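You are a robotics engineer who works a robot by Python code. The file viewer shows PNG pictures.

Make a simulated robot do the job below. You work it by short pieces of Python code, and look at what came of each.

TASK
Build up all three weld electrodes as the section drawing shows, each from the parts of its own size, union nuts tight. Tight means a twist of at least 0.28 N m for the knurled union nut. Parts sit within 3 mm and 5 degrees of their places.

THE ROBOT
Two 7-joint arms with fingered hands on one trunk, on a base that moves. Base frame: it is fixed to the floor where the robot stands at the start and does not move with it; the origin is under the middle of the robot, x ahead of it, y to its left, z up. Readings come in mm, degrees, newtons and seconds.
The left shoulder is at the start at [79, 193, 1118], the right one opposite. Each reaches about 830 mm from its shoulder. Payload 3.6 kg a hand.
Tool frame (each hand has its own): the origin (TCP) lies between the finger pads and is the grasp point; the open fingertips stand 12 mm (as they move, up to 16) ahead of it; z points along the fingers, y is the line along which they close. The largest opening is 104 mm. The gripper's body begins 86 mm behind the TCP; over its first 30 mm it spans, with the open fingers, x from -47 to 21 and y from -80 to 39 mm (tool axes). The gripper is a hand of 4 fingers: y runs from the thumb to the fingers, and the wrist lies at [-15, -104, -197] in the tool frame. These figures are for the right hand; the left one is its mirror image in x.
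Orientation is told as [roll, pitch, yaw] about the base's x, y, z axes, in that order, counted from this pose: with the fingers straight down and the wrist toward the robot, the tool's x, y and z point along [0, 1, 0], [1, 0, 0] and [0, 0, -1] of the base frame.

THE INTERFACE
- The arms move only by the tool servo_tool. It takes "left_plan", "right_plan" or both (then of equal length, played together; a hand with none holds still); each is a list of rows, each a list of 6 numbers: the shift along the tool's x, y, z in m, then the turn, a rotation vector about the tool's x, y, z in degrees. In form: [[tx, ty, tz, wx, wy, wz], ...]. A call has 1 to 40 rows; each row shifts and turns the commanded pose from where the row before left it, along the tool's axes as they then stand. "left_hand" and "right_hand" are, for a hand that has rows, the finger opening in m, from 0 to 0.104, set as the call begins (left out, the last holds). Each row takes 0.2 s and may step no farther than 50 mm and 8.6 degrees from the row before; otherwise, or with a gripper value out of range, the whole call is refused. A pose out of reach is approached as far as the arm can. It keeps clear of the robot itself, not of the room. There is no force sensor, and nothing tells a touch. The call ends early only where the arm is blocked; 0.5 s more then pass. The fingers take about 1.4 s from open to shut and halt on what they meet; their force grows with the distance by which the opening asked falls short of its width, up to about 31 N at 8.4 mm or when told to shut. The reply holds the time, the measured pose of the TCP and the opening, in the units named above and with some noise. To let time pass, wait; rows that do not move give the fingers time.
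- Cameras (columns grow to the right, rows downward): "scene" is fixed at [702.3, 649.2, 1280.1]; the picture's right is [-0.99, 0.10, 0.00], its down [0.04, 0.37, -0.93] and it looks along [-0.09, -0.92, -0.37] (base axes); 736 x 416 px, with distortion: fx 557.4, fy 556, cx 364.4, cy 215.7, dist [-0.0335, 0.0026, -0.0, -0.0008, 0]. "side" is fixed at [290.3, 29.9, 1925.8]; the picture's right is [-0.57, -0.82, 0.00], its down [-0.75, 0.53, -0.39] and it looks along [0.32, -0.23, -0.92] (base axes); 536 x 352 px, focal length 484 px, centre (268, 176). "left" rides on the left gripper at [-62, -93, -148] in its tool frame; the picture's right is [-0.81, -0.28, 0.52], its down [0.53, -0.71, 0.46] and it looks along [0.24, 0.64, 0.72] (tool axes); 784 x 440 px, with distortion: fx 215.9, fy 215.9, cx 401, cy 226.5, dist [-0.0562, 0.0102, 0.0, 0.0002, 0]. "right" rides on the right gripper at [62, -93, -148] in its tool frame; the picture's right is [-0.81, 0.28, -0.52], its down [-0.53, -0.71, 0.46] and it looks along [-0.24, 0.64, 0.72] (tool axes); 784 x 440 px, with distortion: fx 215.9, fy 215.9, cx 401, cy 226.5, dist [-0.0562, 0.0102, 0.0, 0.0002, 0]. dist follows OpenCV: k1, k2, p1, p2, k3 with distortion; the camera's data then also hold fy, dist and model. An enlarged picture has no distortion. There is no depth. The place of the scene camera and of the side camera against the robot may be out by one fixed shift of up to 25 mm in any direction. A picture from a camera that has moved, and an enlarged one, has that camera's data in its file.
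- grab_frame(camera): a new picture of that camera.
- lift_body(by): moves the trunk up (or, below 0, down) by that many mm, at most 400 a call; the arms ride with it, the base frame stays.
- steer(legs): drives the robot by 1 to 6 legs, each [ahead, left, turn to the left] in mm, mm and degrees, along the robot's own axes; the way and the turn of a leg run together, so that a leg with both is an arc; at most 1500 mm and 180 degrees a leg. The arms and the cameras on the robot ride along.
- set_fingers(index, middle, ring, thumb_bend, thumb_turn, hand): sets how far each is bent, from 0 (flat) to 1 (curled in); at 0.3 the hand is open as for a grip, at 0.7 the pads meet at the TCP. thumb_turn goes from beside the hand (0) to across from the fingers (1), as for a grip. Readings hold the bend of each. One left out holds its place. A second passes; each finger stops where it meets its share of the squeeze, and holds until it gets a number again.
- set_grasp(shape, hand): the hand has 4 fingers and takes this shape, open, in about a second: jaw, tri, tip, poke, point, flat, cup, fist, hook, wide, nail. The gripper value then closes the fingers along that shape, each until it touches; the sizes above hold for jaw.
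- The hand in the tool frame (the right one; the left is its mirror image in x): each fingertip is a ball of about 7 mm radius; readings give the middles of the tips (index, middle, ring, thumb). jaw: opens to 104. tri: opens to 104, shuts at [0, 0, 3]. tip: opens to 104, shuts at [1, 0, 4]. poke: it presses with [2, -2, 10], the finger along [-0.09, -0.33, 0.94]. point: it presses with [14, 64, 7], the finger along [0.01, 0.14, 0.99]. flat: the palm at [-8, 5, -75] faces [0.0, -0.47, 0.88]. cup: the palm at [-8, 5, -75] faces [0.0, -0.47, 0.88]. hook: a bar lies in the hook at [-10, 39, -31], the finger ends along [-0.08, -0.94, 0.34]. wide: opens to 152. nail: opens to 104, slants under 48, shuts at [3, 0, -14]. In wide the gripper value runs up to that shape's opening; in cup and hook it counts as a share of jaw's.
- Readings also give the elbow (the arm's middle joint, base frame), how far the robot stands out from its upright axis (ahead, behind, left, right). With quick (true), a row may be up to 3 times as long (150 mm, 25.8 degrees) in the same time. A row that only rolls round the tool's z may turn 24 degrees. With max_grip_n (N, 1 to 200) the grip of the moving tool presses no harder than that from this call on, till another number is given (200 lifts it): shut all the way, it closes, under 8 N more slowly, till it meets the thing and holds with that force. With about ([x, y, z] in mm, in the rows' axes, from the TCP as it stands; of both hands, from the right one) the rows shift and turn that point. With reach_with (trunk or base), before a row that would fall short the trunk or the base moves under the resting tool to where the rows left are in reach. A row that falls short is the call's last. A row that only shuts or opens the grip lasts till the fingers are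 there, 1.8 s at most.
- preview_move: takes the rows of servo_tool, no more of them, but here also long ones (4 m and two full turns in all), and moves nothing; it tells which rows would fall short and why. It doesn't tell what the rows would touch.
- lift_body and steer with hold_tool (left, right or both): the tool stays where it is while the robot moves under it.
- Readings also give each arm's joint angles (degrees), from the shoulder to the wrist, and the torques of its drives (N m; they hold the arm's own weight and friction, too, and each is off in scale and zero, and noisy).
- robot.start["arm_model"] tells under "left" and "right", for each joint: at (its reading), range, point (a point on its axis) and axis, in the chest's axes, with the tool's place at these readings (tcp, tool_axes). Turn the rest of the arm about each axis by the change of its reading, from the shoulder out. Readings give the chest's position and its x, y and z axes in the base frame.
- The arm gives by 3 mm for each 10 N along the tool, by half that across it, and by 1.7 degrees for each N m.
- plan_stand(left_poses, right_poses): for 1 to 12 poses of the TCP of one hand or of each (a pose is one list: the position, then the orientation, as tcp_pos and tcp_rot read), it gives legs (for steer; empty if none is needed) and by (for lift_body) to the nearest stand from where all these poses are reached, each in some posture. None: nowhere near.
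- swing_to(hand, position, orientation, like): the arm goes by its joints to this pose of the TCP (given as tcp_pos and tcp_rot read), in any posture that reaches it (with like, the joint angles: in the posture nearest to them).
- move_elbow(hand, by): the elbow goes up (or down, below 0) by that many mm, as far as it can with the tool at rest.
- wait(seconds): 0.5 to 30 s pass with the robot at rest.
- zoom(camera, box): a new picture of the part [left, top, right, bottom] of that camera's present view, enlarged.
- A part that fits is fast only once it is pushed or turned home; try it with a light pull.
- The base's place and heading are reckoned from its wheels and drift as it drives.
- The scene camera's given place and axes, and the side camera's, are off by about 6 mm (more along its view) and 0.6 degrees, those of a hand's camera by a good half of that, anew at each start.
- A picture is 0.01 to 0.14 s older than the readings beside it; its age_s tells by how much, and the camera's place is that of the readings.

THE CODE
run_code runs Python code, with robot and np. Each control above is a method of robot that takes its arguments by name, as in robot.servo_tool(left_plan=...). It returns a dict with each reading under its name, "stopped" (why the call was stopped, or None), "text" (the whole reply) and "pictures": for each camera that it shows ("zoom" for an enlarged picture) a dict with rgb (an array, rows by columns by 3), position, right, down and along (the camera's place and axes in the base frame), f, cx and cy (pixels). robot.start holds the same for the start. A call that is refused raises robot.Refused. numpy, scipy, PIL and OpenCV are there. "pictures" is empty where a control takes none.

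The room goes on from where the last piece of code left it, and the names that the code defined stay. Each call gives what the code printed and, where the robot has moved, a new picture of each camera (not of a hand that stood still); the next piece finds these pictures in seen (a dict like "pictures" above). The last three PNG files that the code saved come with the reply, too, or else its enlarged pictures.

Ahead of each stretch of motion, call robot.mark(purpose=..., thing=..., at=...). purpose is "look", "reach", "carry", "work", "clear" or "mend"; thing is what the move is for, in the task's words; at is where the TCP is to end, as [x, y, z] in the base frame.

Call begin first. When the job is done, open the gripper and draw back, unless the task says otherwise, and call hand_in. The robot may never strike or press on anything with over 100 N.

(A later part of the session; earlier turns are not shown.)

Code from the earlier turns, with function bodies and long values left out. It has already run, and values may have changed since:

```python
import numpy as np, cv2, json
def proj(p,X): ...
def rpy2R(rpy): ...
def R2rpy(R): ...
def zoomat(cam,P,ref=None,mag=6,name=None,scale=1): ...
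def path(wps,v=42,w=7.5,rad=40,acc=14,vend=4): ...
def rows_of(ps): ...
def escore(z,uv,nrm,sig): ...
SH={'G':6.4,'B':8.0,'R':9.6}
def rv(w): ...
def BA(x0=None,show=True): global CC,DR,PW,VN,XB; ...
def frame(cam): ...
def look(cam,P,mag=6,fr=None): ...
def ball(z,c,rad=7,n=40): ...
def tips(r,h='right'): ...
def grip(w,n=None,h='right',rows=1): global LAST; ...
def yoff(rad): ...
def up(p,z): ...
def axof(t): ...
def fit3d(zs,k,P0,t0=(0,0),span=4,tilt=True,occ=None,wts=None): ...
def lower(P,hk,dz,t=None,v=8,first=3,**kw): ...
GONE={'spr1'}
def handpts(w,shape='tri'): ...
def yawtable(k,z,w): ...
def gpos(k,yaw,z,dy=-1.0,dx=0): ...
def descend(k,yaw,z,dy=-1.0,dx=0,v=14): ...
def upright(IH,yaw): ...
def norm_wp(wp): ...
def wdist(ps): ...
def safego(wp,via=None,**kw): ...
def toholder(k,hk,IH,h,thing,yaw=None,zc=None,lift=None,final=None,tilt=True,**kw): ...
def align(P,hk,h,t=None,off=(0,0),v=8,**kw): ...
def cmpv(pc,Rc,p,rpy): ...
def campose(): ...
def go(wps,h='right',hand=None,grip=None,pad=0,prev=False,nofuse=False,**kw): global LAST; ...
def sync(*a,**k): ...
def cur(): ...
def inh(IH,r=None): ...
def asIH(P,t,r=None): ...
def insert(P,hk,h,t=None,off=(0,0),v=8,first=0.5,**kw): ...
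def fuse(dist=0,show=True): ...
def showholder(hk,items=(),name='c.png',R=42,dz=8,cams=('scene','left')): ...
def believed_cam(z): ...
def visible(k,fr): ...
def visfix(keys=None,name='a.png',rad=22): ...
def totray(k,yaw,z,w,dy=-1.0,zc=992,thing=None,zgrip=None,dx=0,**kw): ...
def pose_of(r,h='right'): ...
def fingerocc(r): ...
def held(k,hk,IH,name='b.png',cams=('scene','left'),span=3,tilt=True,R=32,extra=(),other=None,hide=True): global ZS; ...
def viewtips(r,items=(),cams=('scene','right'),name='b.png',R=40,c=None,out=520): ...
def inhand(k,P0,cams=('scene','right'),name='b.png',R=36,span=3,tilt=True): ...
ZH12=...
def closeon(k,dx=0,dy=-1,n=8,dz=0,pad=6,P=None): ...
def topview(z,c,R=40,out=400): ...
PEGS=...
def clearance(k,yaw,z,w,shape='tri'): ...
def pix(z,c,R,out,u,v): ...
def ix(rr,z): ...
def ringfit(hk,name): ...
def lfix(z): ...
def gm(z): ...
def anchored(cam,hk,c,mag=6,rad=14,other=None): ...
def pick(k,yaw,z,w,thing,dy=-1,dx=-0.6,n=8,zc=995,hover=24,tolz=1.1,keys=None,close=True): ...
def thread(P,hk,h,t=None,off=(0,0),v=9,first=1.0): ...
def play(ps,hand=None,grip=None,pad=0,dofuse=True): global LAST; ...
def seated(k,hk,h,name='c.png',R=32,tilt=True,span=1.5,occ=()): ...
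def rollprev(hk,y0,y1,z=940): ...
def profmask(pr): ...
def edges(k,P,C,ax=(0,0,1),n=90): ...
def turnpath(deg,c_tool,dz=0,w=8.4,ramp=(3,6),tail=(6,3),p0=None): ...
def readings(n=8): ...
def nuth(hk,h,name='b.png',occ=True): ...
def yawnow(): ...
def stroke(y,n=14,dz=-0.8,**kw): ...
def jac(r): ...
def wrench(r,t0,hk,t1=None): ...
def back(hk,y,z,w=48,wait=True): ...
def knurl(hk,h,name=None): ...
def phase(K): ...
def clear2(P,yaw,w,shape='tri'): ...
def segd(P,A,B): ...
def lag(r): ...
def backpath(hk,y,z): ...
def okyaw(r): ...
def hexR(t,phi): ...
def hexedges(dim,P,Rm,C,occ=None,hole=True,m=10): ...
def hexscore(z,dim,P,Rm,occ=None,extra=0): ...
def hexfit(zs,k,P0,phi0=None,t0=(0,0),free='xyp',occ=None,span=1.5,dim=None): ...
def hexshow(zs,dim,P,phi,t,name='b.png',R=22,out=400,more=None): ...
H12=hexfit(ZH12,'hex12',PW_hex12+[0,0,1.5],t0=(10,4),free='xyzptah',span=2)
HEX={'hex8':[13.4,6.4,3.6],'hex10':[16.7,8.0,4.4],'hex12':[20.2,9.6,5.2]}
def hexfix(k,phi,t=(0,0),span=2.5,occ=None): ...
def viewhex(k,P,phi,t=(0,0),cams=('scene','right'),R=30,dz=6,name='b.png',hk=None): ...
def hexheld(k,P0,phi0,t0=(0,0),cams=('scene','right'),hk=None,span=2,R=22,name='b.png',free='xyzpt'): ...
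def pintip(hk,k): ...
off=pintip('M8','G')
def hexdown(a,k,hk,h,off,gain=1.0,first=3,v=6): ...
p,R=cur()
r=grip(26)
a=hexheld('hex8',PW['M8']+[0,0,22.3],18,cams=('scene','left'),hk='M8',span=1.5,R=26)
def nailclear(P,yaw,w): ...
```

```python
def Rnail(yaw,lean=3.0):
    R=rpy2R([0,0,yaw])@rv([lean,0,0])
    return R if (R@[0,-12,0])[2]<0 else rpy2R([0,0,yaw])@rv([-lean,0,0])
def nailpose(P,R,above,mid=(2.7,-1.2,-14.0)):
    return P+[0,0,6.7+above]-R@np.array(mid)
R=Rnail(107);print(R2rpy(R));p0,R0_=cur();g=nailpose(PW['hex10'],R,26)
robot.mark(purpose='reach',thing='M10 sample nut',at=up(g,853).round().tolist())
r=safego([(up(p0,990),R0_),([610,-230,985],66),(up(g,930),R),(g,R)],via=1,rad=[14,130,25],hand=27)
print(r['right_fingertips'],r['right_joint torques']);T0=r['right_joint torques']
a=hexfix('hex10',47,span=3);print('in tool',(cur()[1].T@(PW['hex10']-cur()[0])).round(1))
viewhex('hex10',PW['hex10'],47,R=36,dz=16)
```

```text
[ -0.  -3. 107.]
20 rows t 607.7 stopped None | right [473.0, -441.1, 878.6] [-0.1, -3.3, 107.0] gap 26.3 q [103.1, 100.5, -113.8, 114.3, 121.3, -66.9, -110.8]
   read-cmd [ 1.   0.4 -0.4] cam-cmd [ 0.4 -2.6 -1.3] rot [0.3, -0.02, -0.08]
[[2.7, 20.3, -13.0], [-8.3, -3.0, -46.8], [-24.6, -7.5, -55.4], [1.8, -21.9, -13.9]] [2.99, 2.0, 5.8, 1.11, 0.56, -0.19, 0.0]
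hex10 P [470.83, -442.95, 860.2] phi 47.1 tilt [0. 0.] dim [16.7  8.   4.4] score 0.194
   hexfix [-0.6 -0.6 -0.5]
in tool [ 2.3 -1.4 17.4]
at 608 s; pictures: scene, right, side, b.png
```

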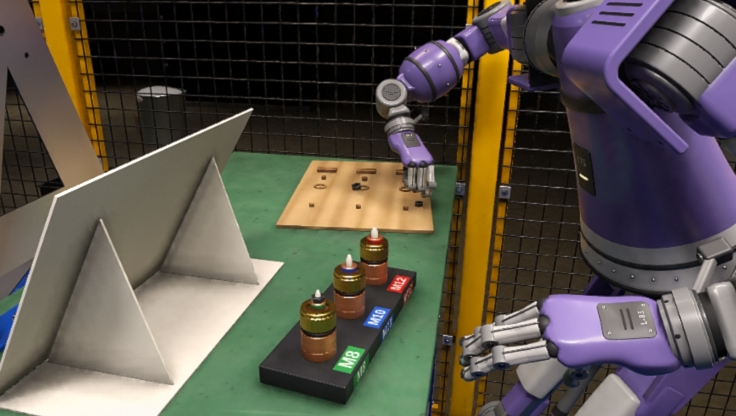

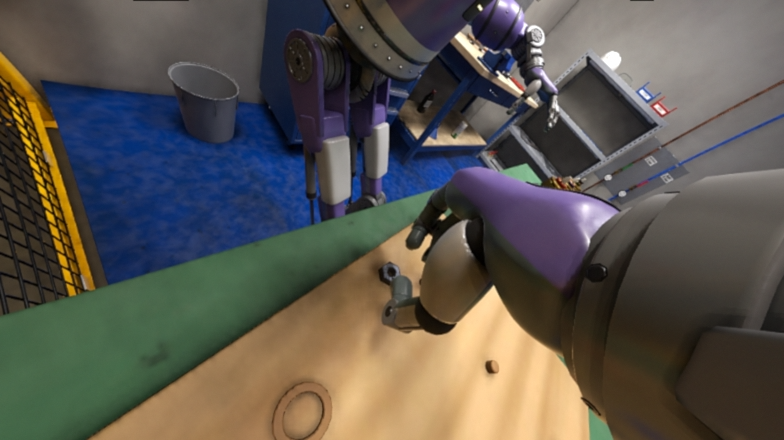

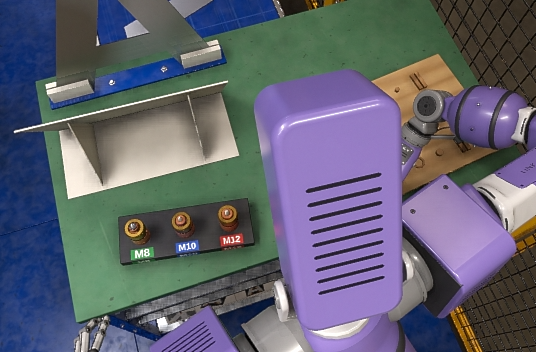

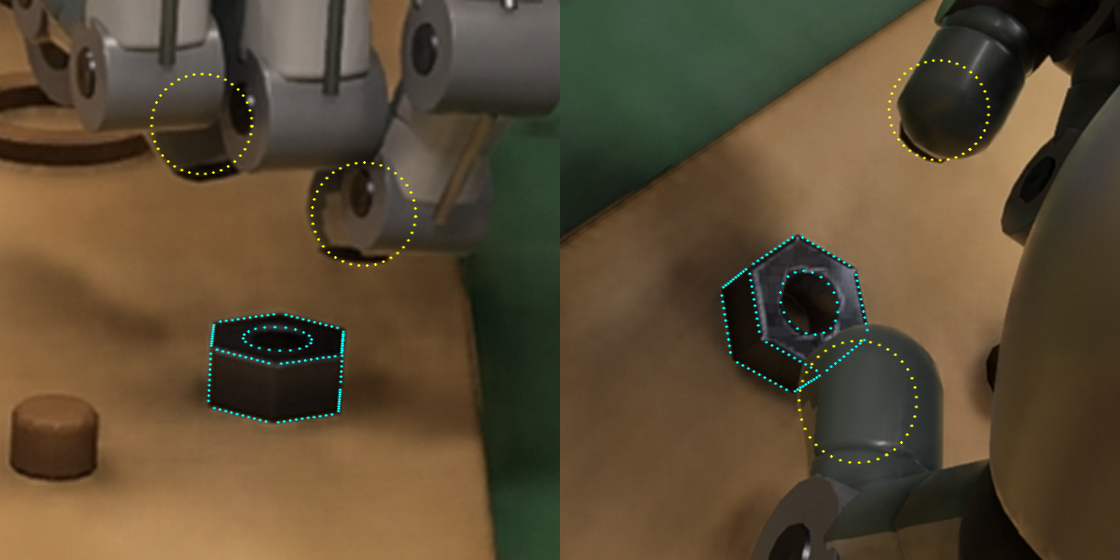

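```python
R=Rnail(107.1);g=nailpose(PW['hex10'],R,-1.0);p0=cur()[0]
r=go([(up(g,p0[2]-10),R),(g,R)],v=9,acc=6,vend=1.5,rad=4,nofuse=True);print(r['right_fingertips'],r['right_joint torques'],cur()[0],campose()[0])
a=hexfix('hex10',47);e=cur()[1].T@(PW['hex10']+[0,0,6]-cur()[0]);print('in tool',e.round(1))
viewhex('hex10',PW['hex10'],47,R=30,dz=6)
```

```text
5 rows t 609.0 stopped None | right [472.1, -439.7, 853.6] [0.1, -2.7, 106.9] gap 26.4 q [100.8, 97.4, -116.5, 112.4, 121.2, -62.0, -112.6]
[[2.7, 20.3, -13.0], [-8.3, -3.0, -46.8], [-24.6, -7.5, -55.4], [1.9, -20.6, -16.2]] [2.34, 2.21, 4.5, 0.98, 0.37, -0.04, -0.1] [ 472.  -441.5  852. ] [ 471.5 -440.5  853.8]
hex10 P [470.16, -445.83, 860.2] phi 48.0 tilt [0. 0.] dim [16.7  8.   4.4] score 0.153
   hexfix [-0.3  0.8  0.7]
in tool [  2.7  -2.1 -13.7]
at 609 s; pictures: scene, right, side, b.png
```

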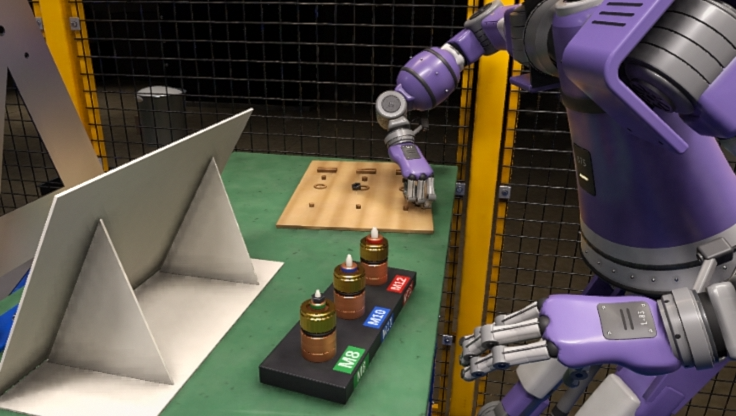

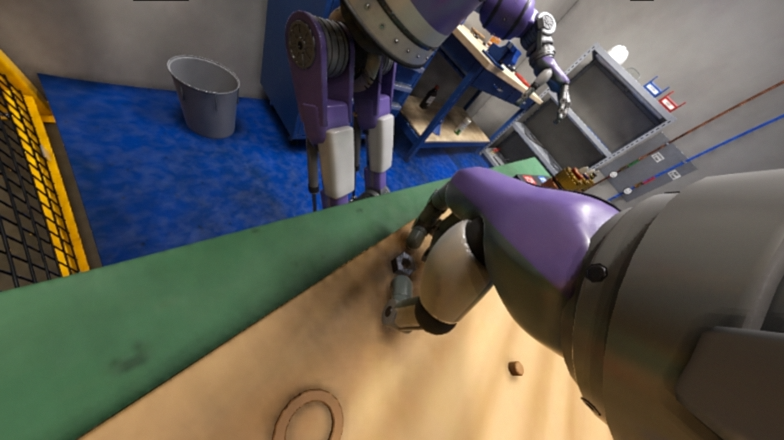

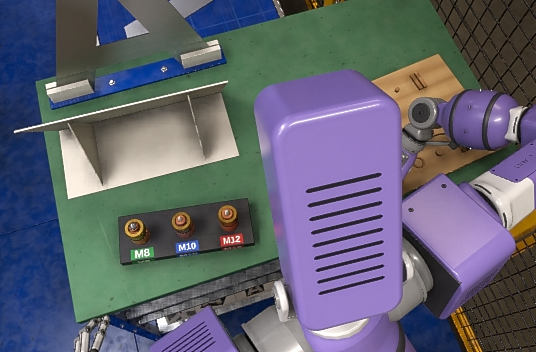

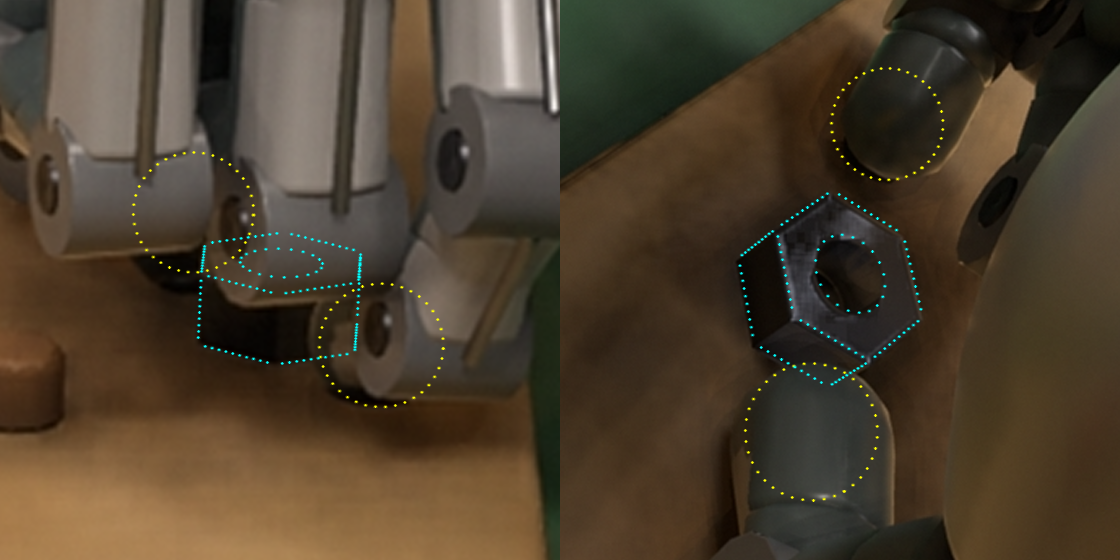

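```python
r=grip(0,5);p,R=cur()
if r['right_finger_gap']>7:
    robot.mark(purpose='carry',thing='M10 sample nut',at=[655,5,945])
    r=go([(p+[0,0,30],R)],v=8,acc=4,vend=3);print(r['right_fingertips'])
    a=hexheld('hex10',cur()[0]+cur()[1]@[2.7,-1.5,-7.3],47,span=2.5)
```

```text
t 610.1 stopped None | right [472.6, -439.7, 851.7] [0.1, -2.6, 106.9] gap 13.8 q [100.7, 97.3, -116.6, 112.3, 121.2, -61.9, -112.7]
   tips [[3.6, 11.5, -14.3], [-8.3, -4.0, -48.3], [-25.4, -7.2, -56.6], [3.8, -16.3, -16.1]] [0.74, 0.94, 0.96, 0.5, 1.0] None
5 rows t 611.6 stopped None | right [473.2, -439.2, 881.6] [0.1, -2.7, 106.8] gap 11.2 q [107.2, 100.9, -116.7, 115.2, 119.8, -67.8, -108.7]
   read-cmd [ 1.5  1.4 -1. ] cam-cmd [2.7 0.6 0.7] rot [-0.3, -0.08, -0.29]
[[4.3, 12.7, -13.3], [-7.9, -3.2, -57.5], [-25.0, -5.4, -64.4], [2.7, -15.7, -15.2]]
hex10 P [469.7, -443.31, 890.55] phi 47.7 tilt [-0.2  1. ] dim [16.7  8.   4.4] score 0.192
   in tool [ 3.5 -1.7 -8.1] axis [-0.001, 0.067, -0.998]
at 612 s; pictures: scene, right, side, b.png
```

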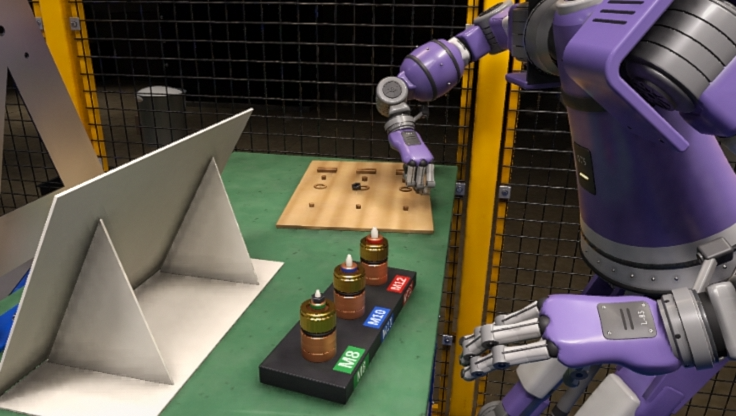

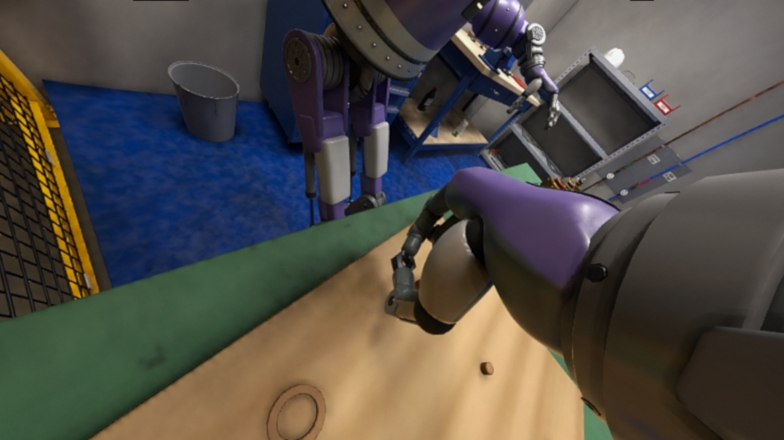

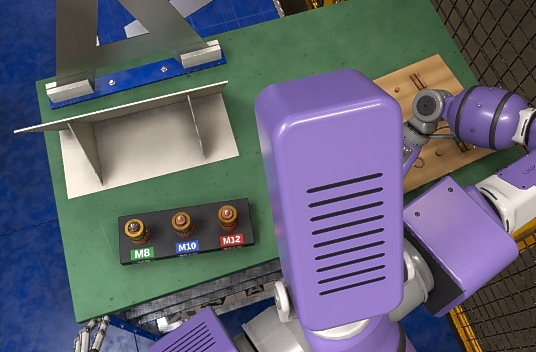

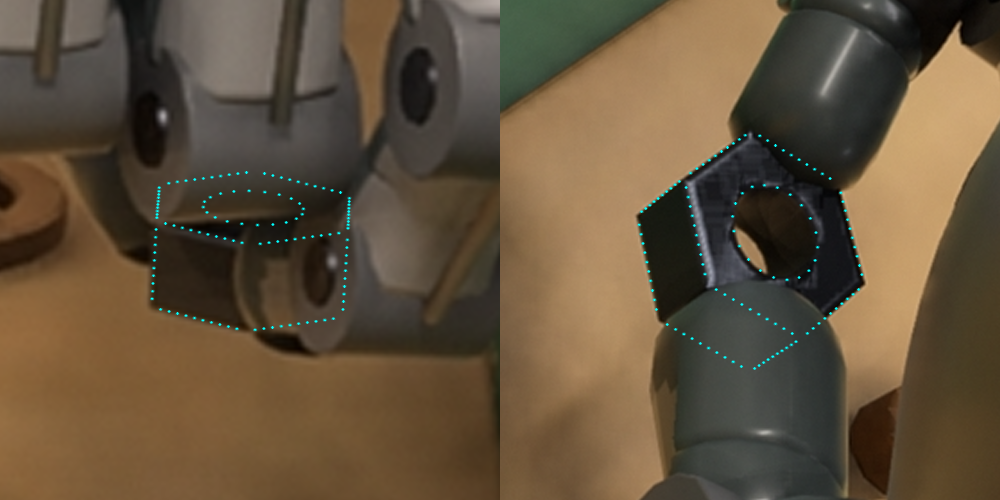

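```python
IHb=np.array([3.3,-1.7,-8.0]);GONE.add('hex10')
R=Rnail(32);g=PW['M10']+[0,0,44]-R@IHb;p0,R0_=cur()
r=safego([(up(p0,925),R0_),([590,-215,984],Rnail(68)),(up(g,984),R),(g,R)],via=1,rad=[35,130,14],v=38,acc=9)
print(r['right_fingertips'])
a=hexheld('hex10',cur()[0]+cur()[1]@IHb,32,cams=('scene','left'),hk='M10',span=3,R=26);off=pintip('M10','B')
```

```text
19 rows t 615.9 stopped None | right [658.1, 5.6, 965.2] [0.1, -3.4, 32.2] gap 11.1 q [103.3, 18.8, -97.1, 121.7, 38.5, -75.2, 78.4]
   read-cmd [-0.7  1.9  0.1] cam-cmd [-1.5  0.3  1.1] rot [0.24, -0.27, 0.17]
[[4.3, 12.7, -13.3], [-7.9, -3.2, -57.5], [-25.0, -5.4, -64.4], [2.7, -15.7, -15.2]]
hex10 P [653.77, 6.5, 972.55] phi 33.7 tilt [-0.6  2. ] dim [16.7  8.   4.4] score 0.186
   in tool [ 3.8 -2.1 -7. ] axis [0.036, 0.067, -0.997] rel holder [-1.54, 1.17, 43.55]
pin off [ 0.3 -0. ]
at 616 s; pictures: scene, right, side, b.png
```

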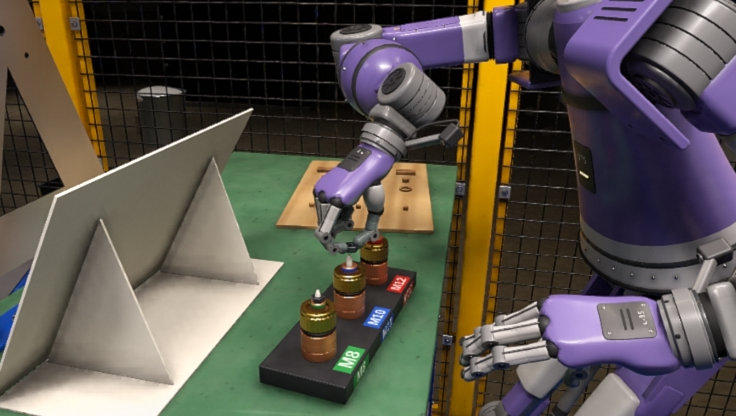

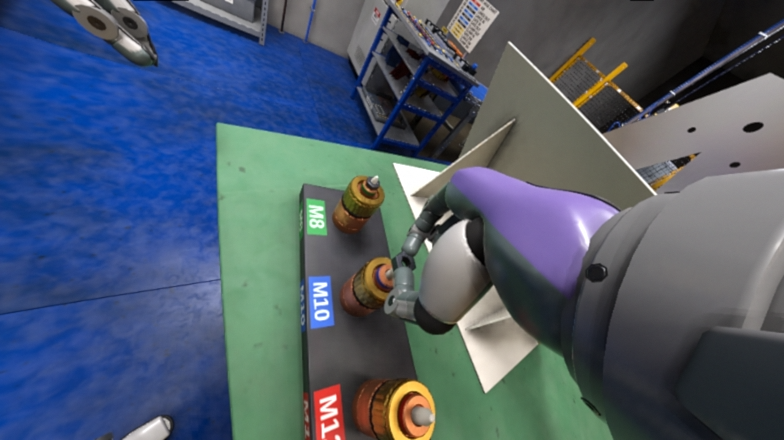

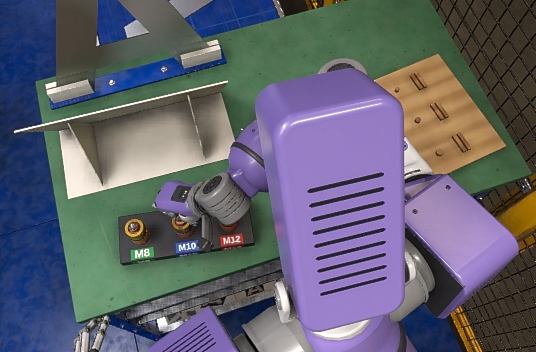

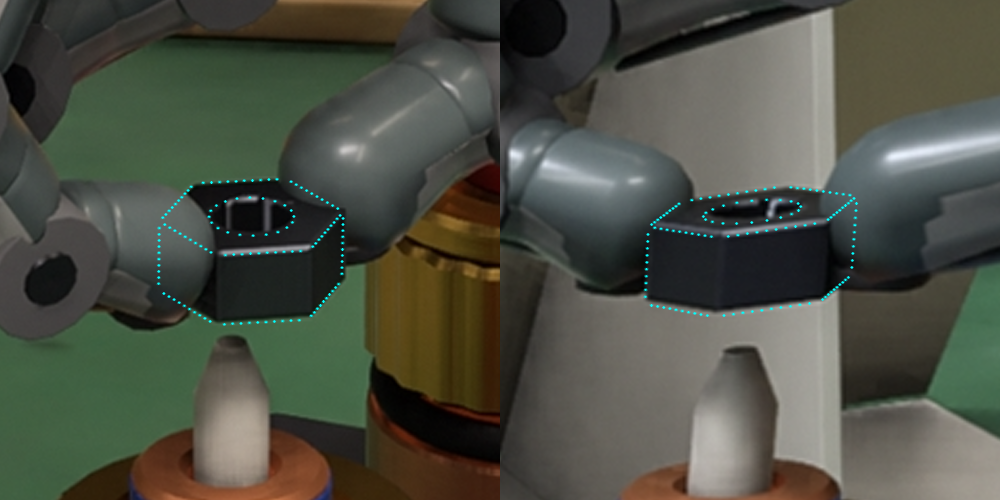

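```python
r=hexdown(a,'hex10','M10',24.3,off,gain=0,v=5);print(r['right_fingertips'])
a=hexheld('hex10',PW['M10']+[off[0],off[1],24.6],33,cams=('scene','left'),hk='M10',span=2.5,R=26,name='a.png')
e=a[0]-PW['M10']
if np.linalg.norm(e[:2])<1.6 and e[2]<27:
    robot.mark(purpose='clear',thing='M10 sample nut',at=up(cur()[0],985).round().tolist())
    r=grip(31);a=hexheld('hex10',PW['M10']+[0,0,22.3],33,cams=('scene','left'),hk='M10',span=1.5,R=28)
```

```text
5 rows t 617.3 stopped None | right [658.7, 4.3, 944.2] [0.1, -3.3, 32.2] gap 10.2 q [100.9, 19.0, -98.6, 120.4, 35.3, -73.7, 78.3]
   read-cmd [-1.1  1.  -2.2] cam-cmd [-0.6  0.3 -0.4] rot [0.01, -0.0, 0.04]
[[4.3, 12.7, -13.3], [-7.9, -3.2, -57.5], [-25.0, -5.4, -64.4], [2.7, -15.5, -13.6]]
hex10 P [655.38, 5.29, 951.63] phi 32.1 tilt [-2.9  0.5] dim [16.7  8.   4.4] score 0.132
   in tool [ 3.5 -2.2 -6. ] axis [0.035, 0.02, -0.999] rel holder [0.08, -0.04, 22.63]
t 618.9 stopped None | right [659.1, 4.0, 944.5] [0.1, -3.4, 32.2] gap 31.4 q [100.9, 19.1, -98.6, 120.4, 35.3, -73.7, 78.3]
   tips [[1.8, 22.4, -14.1], [-8.8, -3.6, -47.6], [-25.3, -6.5, -55.4], [2.3, -24.1, -15.1]] [0.7, 0.93, 0.95, 0.5, 1.0] None
hex10 P [655.59, 5.0, 951.29] phi 32.7 tilt [-0.9  1.7] dim [16.7  8.   4.4] score 0.194
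   in tool [ 3.2 -2.2 -5.7] axis [0.035, 0.06, -0.998] rel holder [0.29, -0.33, 22.29]
at 619 s; pictures: scene, right, side, a.png, b.png
```

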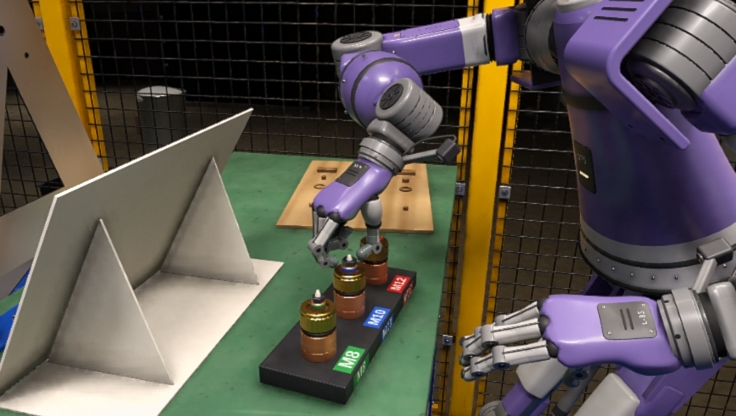

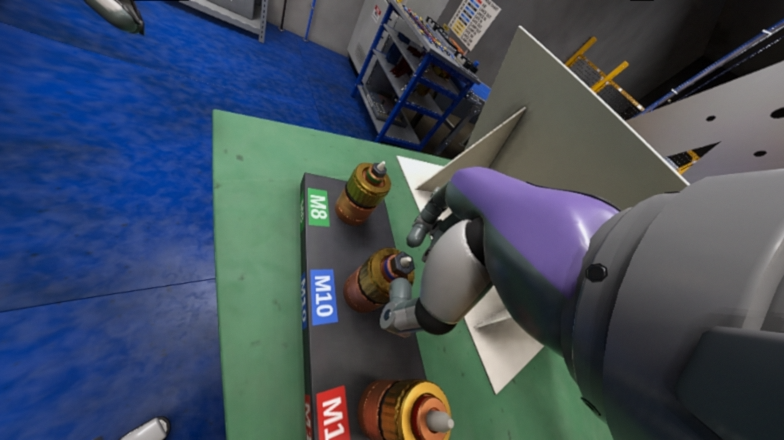

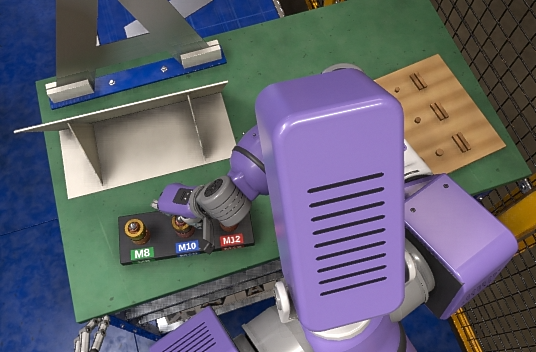

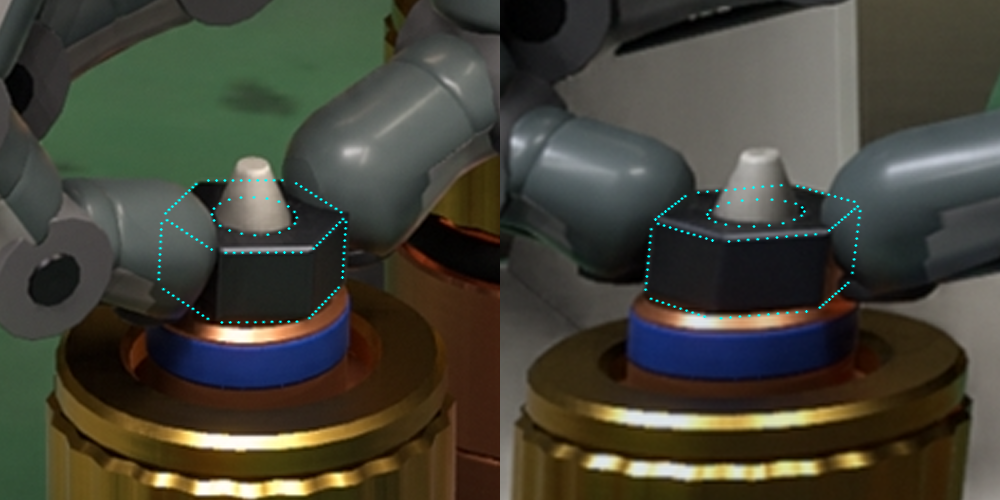

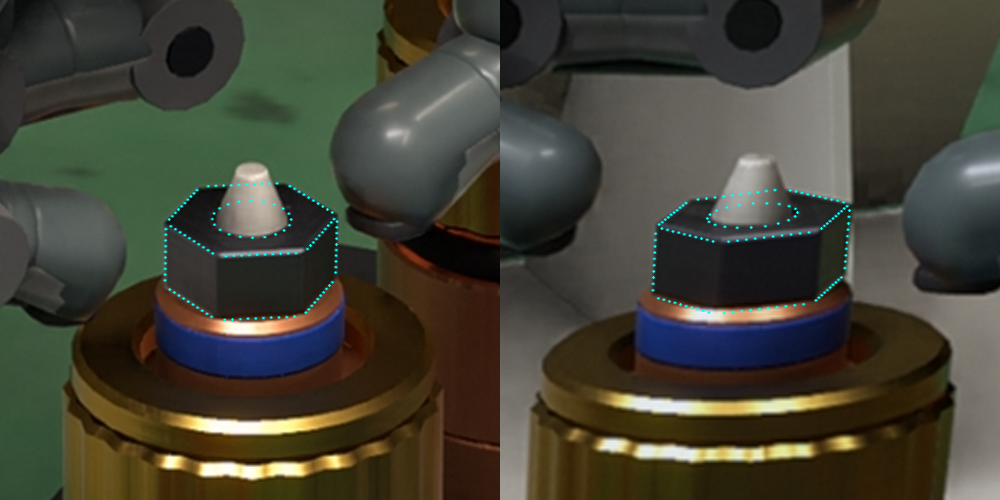

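```python
zs=ZH12+[look('scene',H12[0]+[0,0,4],6)]
H12=hexfit(zs,'hex12',H12[0]-[0,0,.6],H12[1],t0=H12[2],free='xyzpt',span=1);hexshow(zs,HEX['hex12'],*H12[:3],out=320)
PW['hex12']=H12[0].copy();Q12=hexR(H12[2],0);ax12=Q12[:,2]
for y in (H12[1]+60,H12[1]-120):
    R=Q12@Rnail(y);g=PW['hex12']+ax12*6.7-R@[3.0,-1.2,-14.0];gh=g+ax12*26;p0,R0_=cur()
    ps=path([cur(),(up(p0,990),R0_),(np.array([630,-250,985.]),rpy2R([0,0,(32+y)/2])),(g+[10,5,75],R),(gh,R),(g,R)],v=60,w=12,acc=60,vend=40)
    print(round(y,1),R2rpy(R),g,wdist(ps).min().round(),robot.preview_move(right_plan=rows_of(ps))['text'].splitlines()[0])
```

```text
hex12 P [594.1, -558.88, 863.14] phi 56.8 tilt [11.6  4.6] dim [20.2  9.6  5.2] score 0.157
116.8 [ 12.4  -4.1 116.1] [ 594.4 -556.4  855.5] 293.0 every row is in reach
-63.2 [-12.4  -1.8 -62.7] [ 590.9 -562.5  856.7] 227.0 right hand would fall short: row 5, 6, 7, 8 (row 5: joint 4 at its end (1 is at the shoulder); short by 40.0 mm and 7.0 degrees; another posture of the arm reaches the last pose; with reach_with the robot looks for a place from which the rows are in reach)
at 619 s; pictures: scene, side, b.png
```

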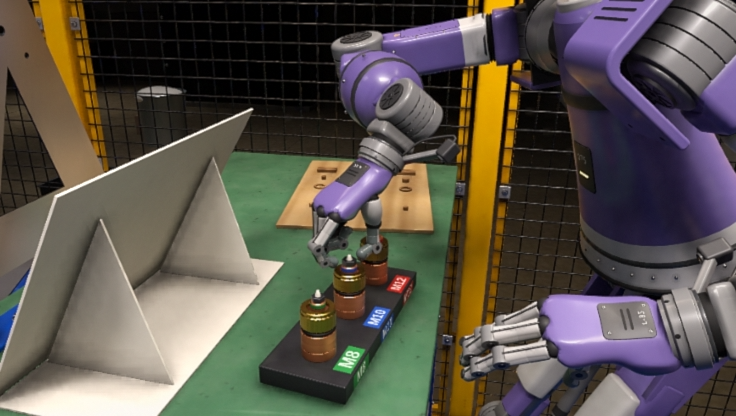

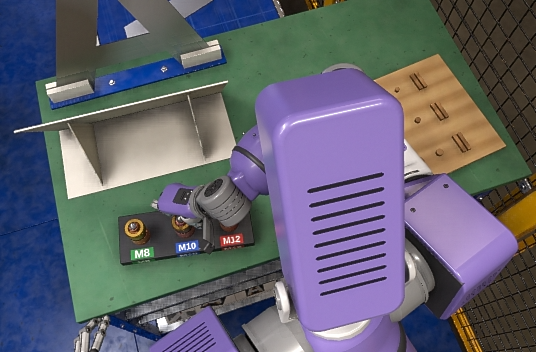

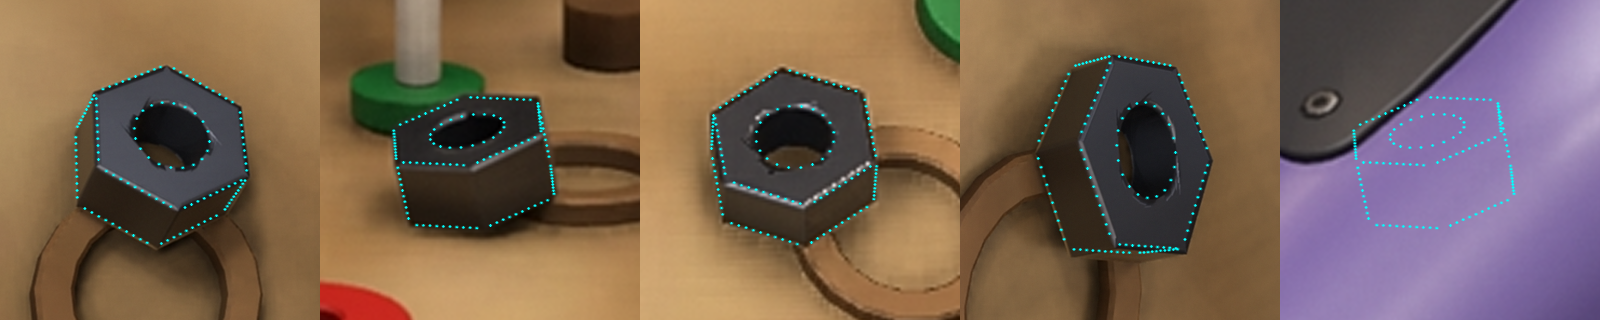

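```python
t12=np.array([12.3,5.6]);Q12=hexR(t12,0);ax12=Q12[:,2];PW['hex12']=np.array([594.1,-559.1,863.0])
R12=Q12@Rnail(116.8,2.0);g=PW['hex12']+ax12*6.2-R12@[3.2,-1.2,-14.0];gh=g+ax12*26;p0,R0_=cur()
robot.mark(purpose='reach',thing='M12 sample nut',at=g.round().tolist())
r=safego([(up(p0,990),R0_),([620,-260,985],74),(g+ax12*72,R12),(gh,R12)],via=1,rad=[14,130,25])
print(r['right_fingertips'],r['right_joint torques']);T0=r['right_joint torques']
zs=[look('scene',PW['hex12']+[0,0,4],6),believed_cam(zoomat('right',PW['hex12']+[0,0,4],frame('right'),6))]
a=hexfit(zs[1:],'hex12',PW['hex12'],56.8,t0=t12,free='xypt',span=3)
a=hexfix('hex12',56.8,t=t12,span=3);print('in tool',(cur()[1].T@(PW['hex12']-cur()[0])).round(1))
viewhex('hex12',PW['hex12'],56.8,t=t12,R=38,dz=16)
```

```text
19 rows t 623.2 stopped None | right [600.7, -555.3, 882.1] [13.8, -2.3, 116.4] gap 31.6 q [100.0, 66.0, -107.9, 57.9, 125.5, -97.4, -126.3]
   read-cmd [ 0.7 -0.9  2.1] cam-cmd [ 1.5 -1.5  2.3] rot [-0.36, 0.15, 0.11]
[[1.8, 22.4, -14.1], [-8.9, -2.2, -47.2], [-25.3, -6.5, -55.4], [2.3, -24.1, -15.1]] [11.13, 3.56, 4.98, -0.65, 0.27, -0.46, 0.0]
hex12 P [593.64, -556.52, 863.18] phi 57.5 tilt [15.4  4.4] dim [20.2  9.6  5.2] score 0.167
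hex12 P [594.05, -556.69, 863.13] phi 55.7 tilt [12.3  5.6] dim [20.2  9.6  5.2] score 0.167
   hexfix [-0.1 -1.5 -0.8]
in tool [ 2.5  0.4 19.3]
at 623 s; pictures: scene, right, side, b.png
```

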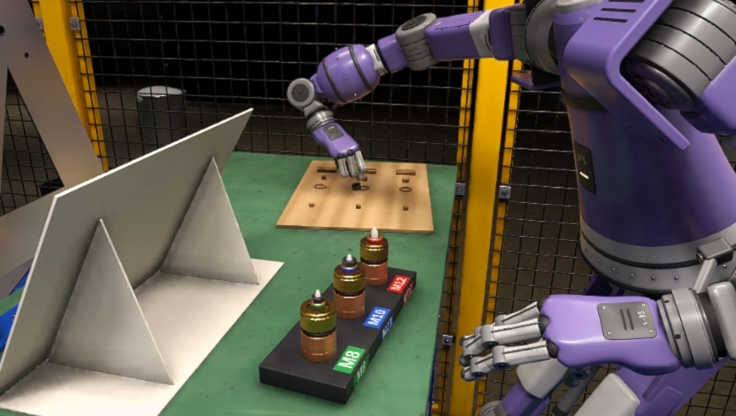

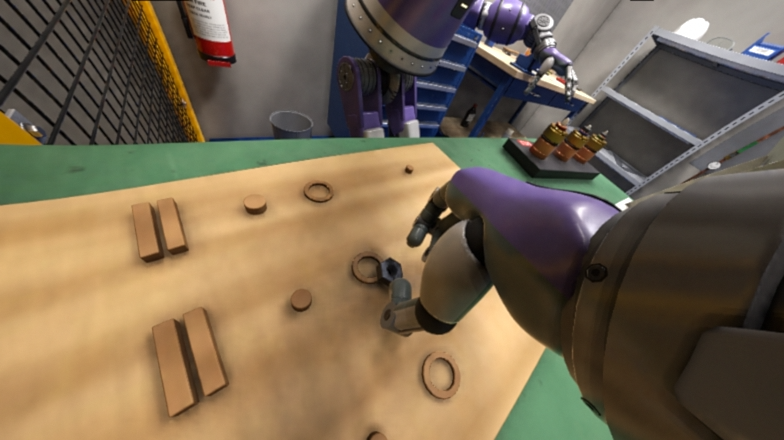

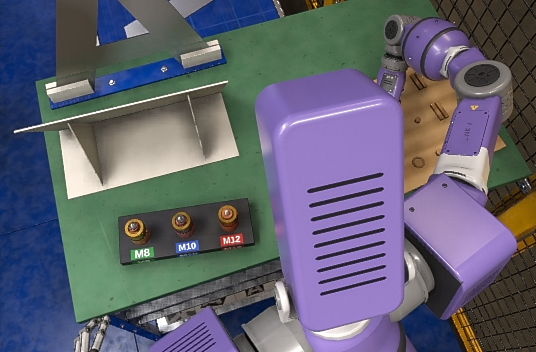

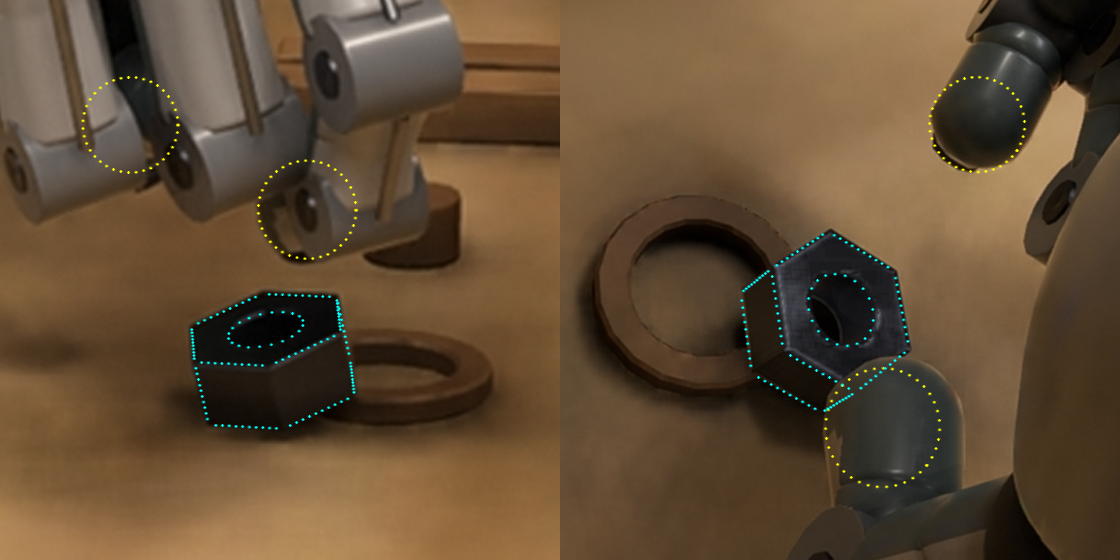

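```python
g=PW['hex12']+ax12*5.8-R12@[3.2,-1.2,-14.3]
r=go([(g+ax12*14,R12),(g,R12)],v=9,acc=6,vend=1.5,rad=4);print(r['right_fingertips'],r['right_joint torques'],cur()[0],campose()[0])
a=hexfix('hex12',56.5,t=t12);e=cur()[1].T@(PW['hex12']+ax12*5.8-cur()[0]);print('in tool',e.round(1))
viewhex('hex12',PW['hex12'],56.8,t=t12,R=32,dz=6)
```

```text
5 rows t 624.6 stopped None | right [594.8, -554.5, 855.1] [13.4, -2.6, 116.4] gap 31.6 q [95.7, 64.9, -107.4, 56.2, 126.4, -94.7, -128.8]
   read-cmd [0.5 2.5 1. ] cam-cmd [0.9 2.  1.7] rot [0.15, -0.04, 0.1]
[[1.8, 22.4, -14.1], [-8.9, -2.2, -47.2], [-25.3, -6.5, -55.4], [2.3, -24.1, -15.1]] [10.43, 3.97, 4.74, -1.03, 0.32, -0.54, -0.02] [ 594.6 -556.2  854.5] [ 595.2 -555.   855.8]
hex12 P [595.45, -559.36, 863.13] phi 54.9 tilt [12.3  5.6] dim [20.2  9.6  5.2] score 0.131
   hexfix [-1.   0.   0.2]
in tool [  2.7  -2.3 -13.8]
at 625 s; pictures: scene, right, side, b.png
```

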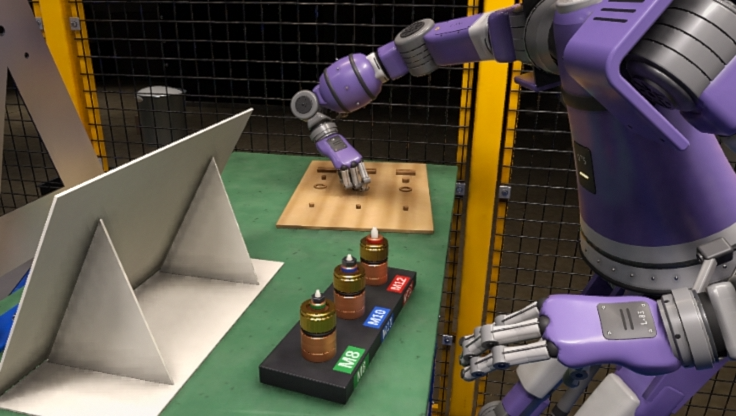

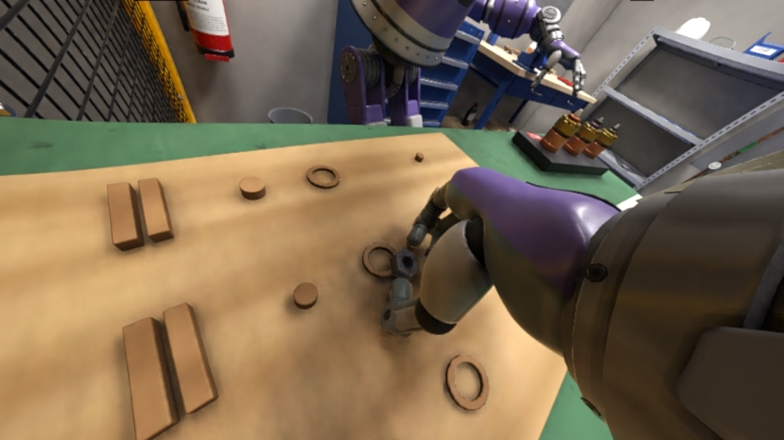

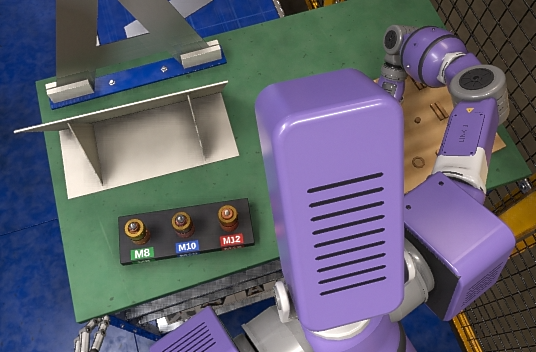

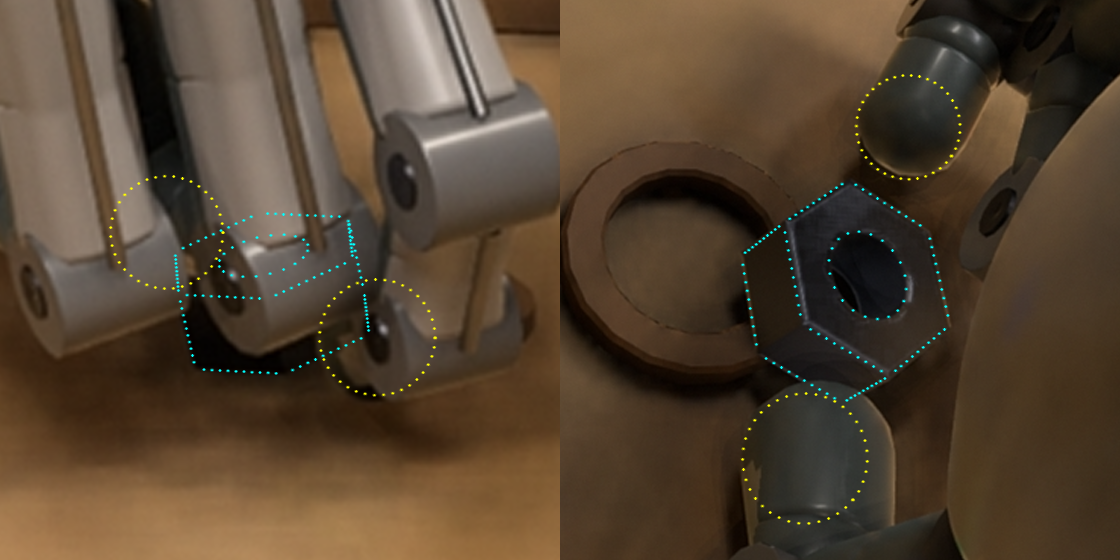

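```python
r=grip(0,5);p,R=cur()
if r['right_finger_gap']>10:
    robot.mark(purpose='carry',thing='M12 sample nut',at=[611,-84,945])
    r=go([(p+[0,0,30],R)],v=8,acc=4,vend=3);print(r['right_fingertips'])
    a=hexheld('hex12',cur()[0]+cur()[1]@[2.9,-1.8,-8.0],56.5,t0=t12,span=2.5,R=25)
```

```text
t 626.1 stopped None | right [594.7, -554.5, 855.1] [13.4, -2.6, 116.4] gap 16.2 q [95.8, 64.9, -107.4, 56.2, 126.3, -94.7, -128.7]
   tips [[2.6, 15.3, -13.8], [-8.5, -2.2, -51.7], [-25.9, -6.9, -59.9], [2.5, -17.6, -15.3]] [0.73, 0.96, 0.98, 0.5, 1.0] None
5 rows t 627.5 stopped None | right [595.9, -555.1, 884.8] [13.4, -2.6, 116.4] gap 15.5 q [99.3, 68.0, -105.9, 60.6, 124.6, -97.6, -125.5]
   read-cmd [2.4 1.1 0.1] cam-cmd [0.1 0.5 0.1] rot [0.04, -0.01, 0.07]
[[2.6, 15.3, -13.8], [-9.2, -2.7, -56.9], [-25.5, -4.4, -64.1], [2.5, -17.6, -15.3]]
hex12 P [593.07, -557.64, 893.16] phi 55.1 tilt [12.7  5.6] dim [20.2  9.6  5.2] score 0.160
   in tool [ 3.5 -0.8 -7.9] axis [-0.007, 0.032, -0.999]
at 627 s; pictures: scene, right, side, b.png
```

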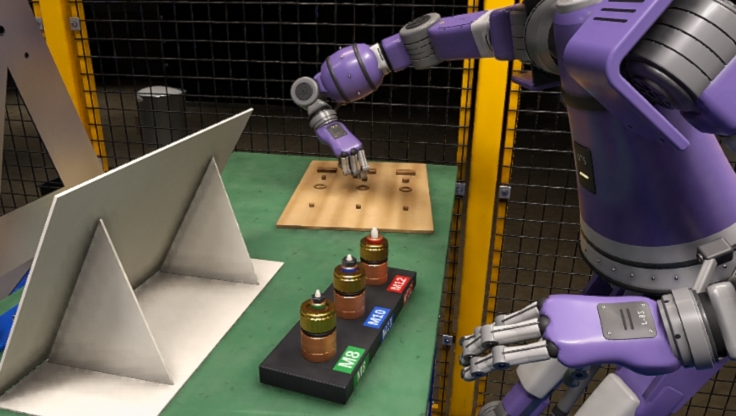

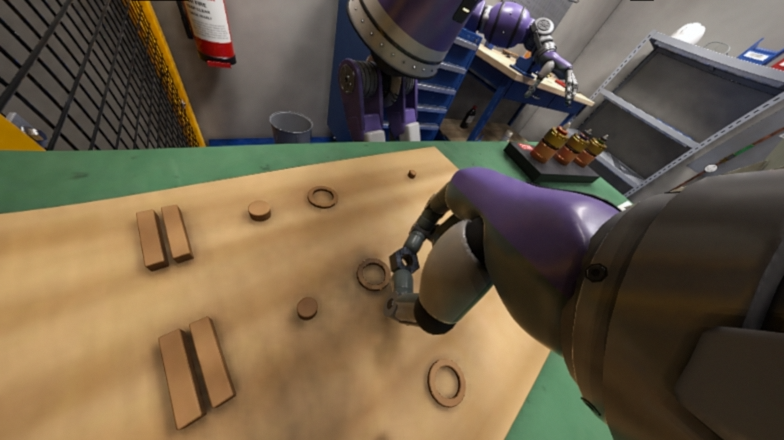

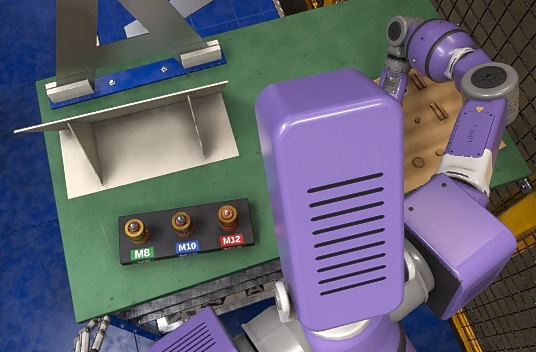

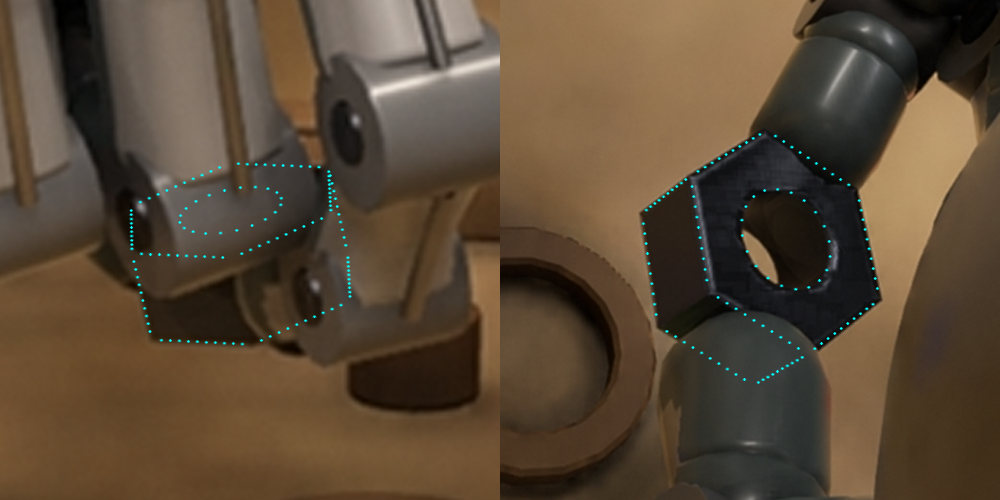

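```python
IHb=np.array([3.3,-1.3,-7.8]);GONE.add('hex12')
R=Rnail(30,2.0);g=PW['M12']+[0,0,44]-R@IHb;p0,R0_=cur()
r=safego([(up(p0,925),R0_),([612,-250,980],Rnail(72,2.0)),(up(g,982),R),(g,R)],via=1,rad=[35,110,12],v=38,acc=9)
print(r['right_fingertips']);okyaw(r)
a=hexheld('hex12',cur()[0]+cur()[1]@IHb,29,cams=('scene','left'),hk='M12',span=3,R=28);off=pintip('M12','R')
```

```text
20 rows t 631.7 stopped None | right [615.6, -84.8, 964.2] [-0.1, -1.8, 30.1] gap 15.2 q [103.6, 35.2, -98.7, 139.9, 36.3, -78.5, 80.9]
   read-cmd [ 1.2  1.7 -1.1] cam-cmd [ 1.1  1.9 -1.1] rot [-0.1, 0.03, 0.07]
[[2.6, 15.3, -13.8], [-9.2, -2.7, -56.9], [-25.5, -4.4, -64.1], [2.5, -17.6, -15.3]]
hex12 P [611.71, -83.11, 973.69] phi 28.6 tilt [ 1.2 -0. ] dim [20.2  9.6  5.2] score 0.193
   in tool [ 3.4 -1.9 -9.5] axis [-0.011, 0.052, -0.999] rel holder [0.37, 1.35, 44.69]
pin off [-0.2 -0.2]
at 632 s; pictures: scene, right, side, b.png
```

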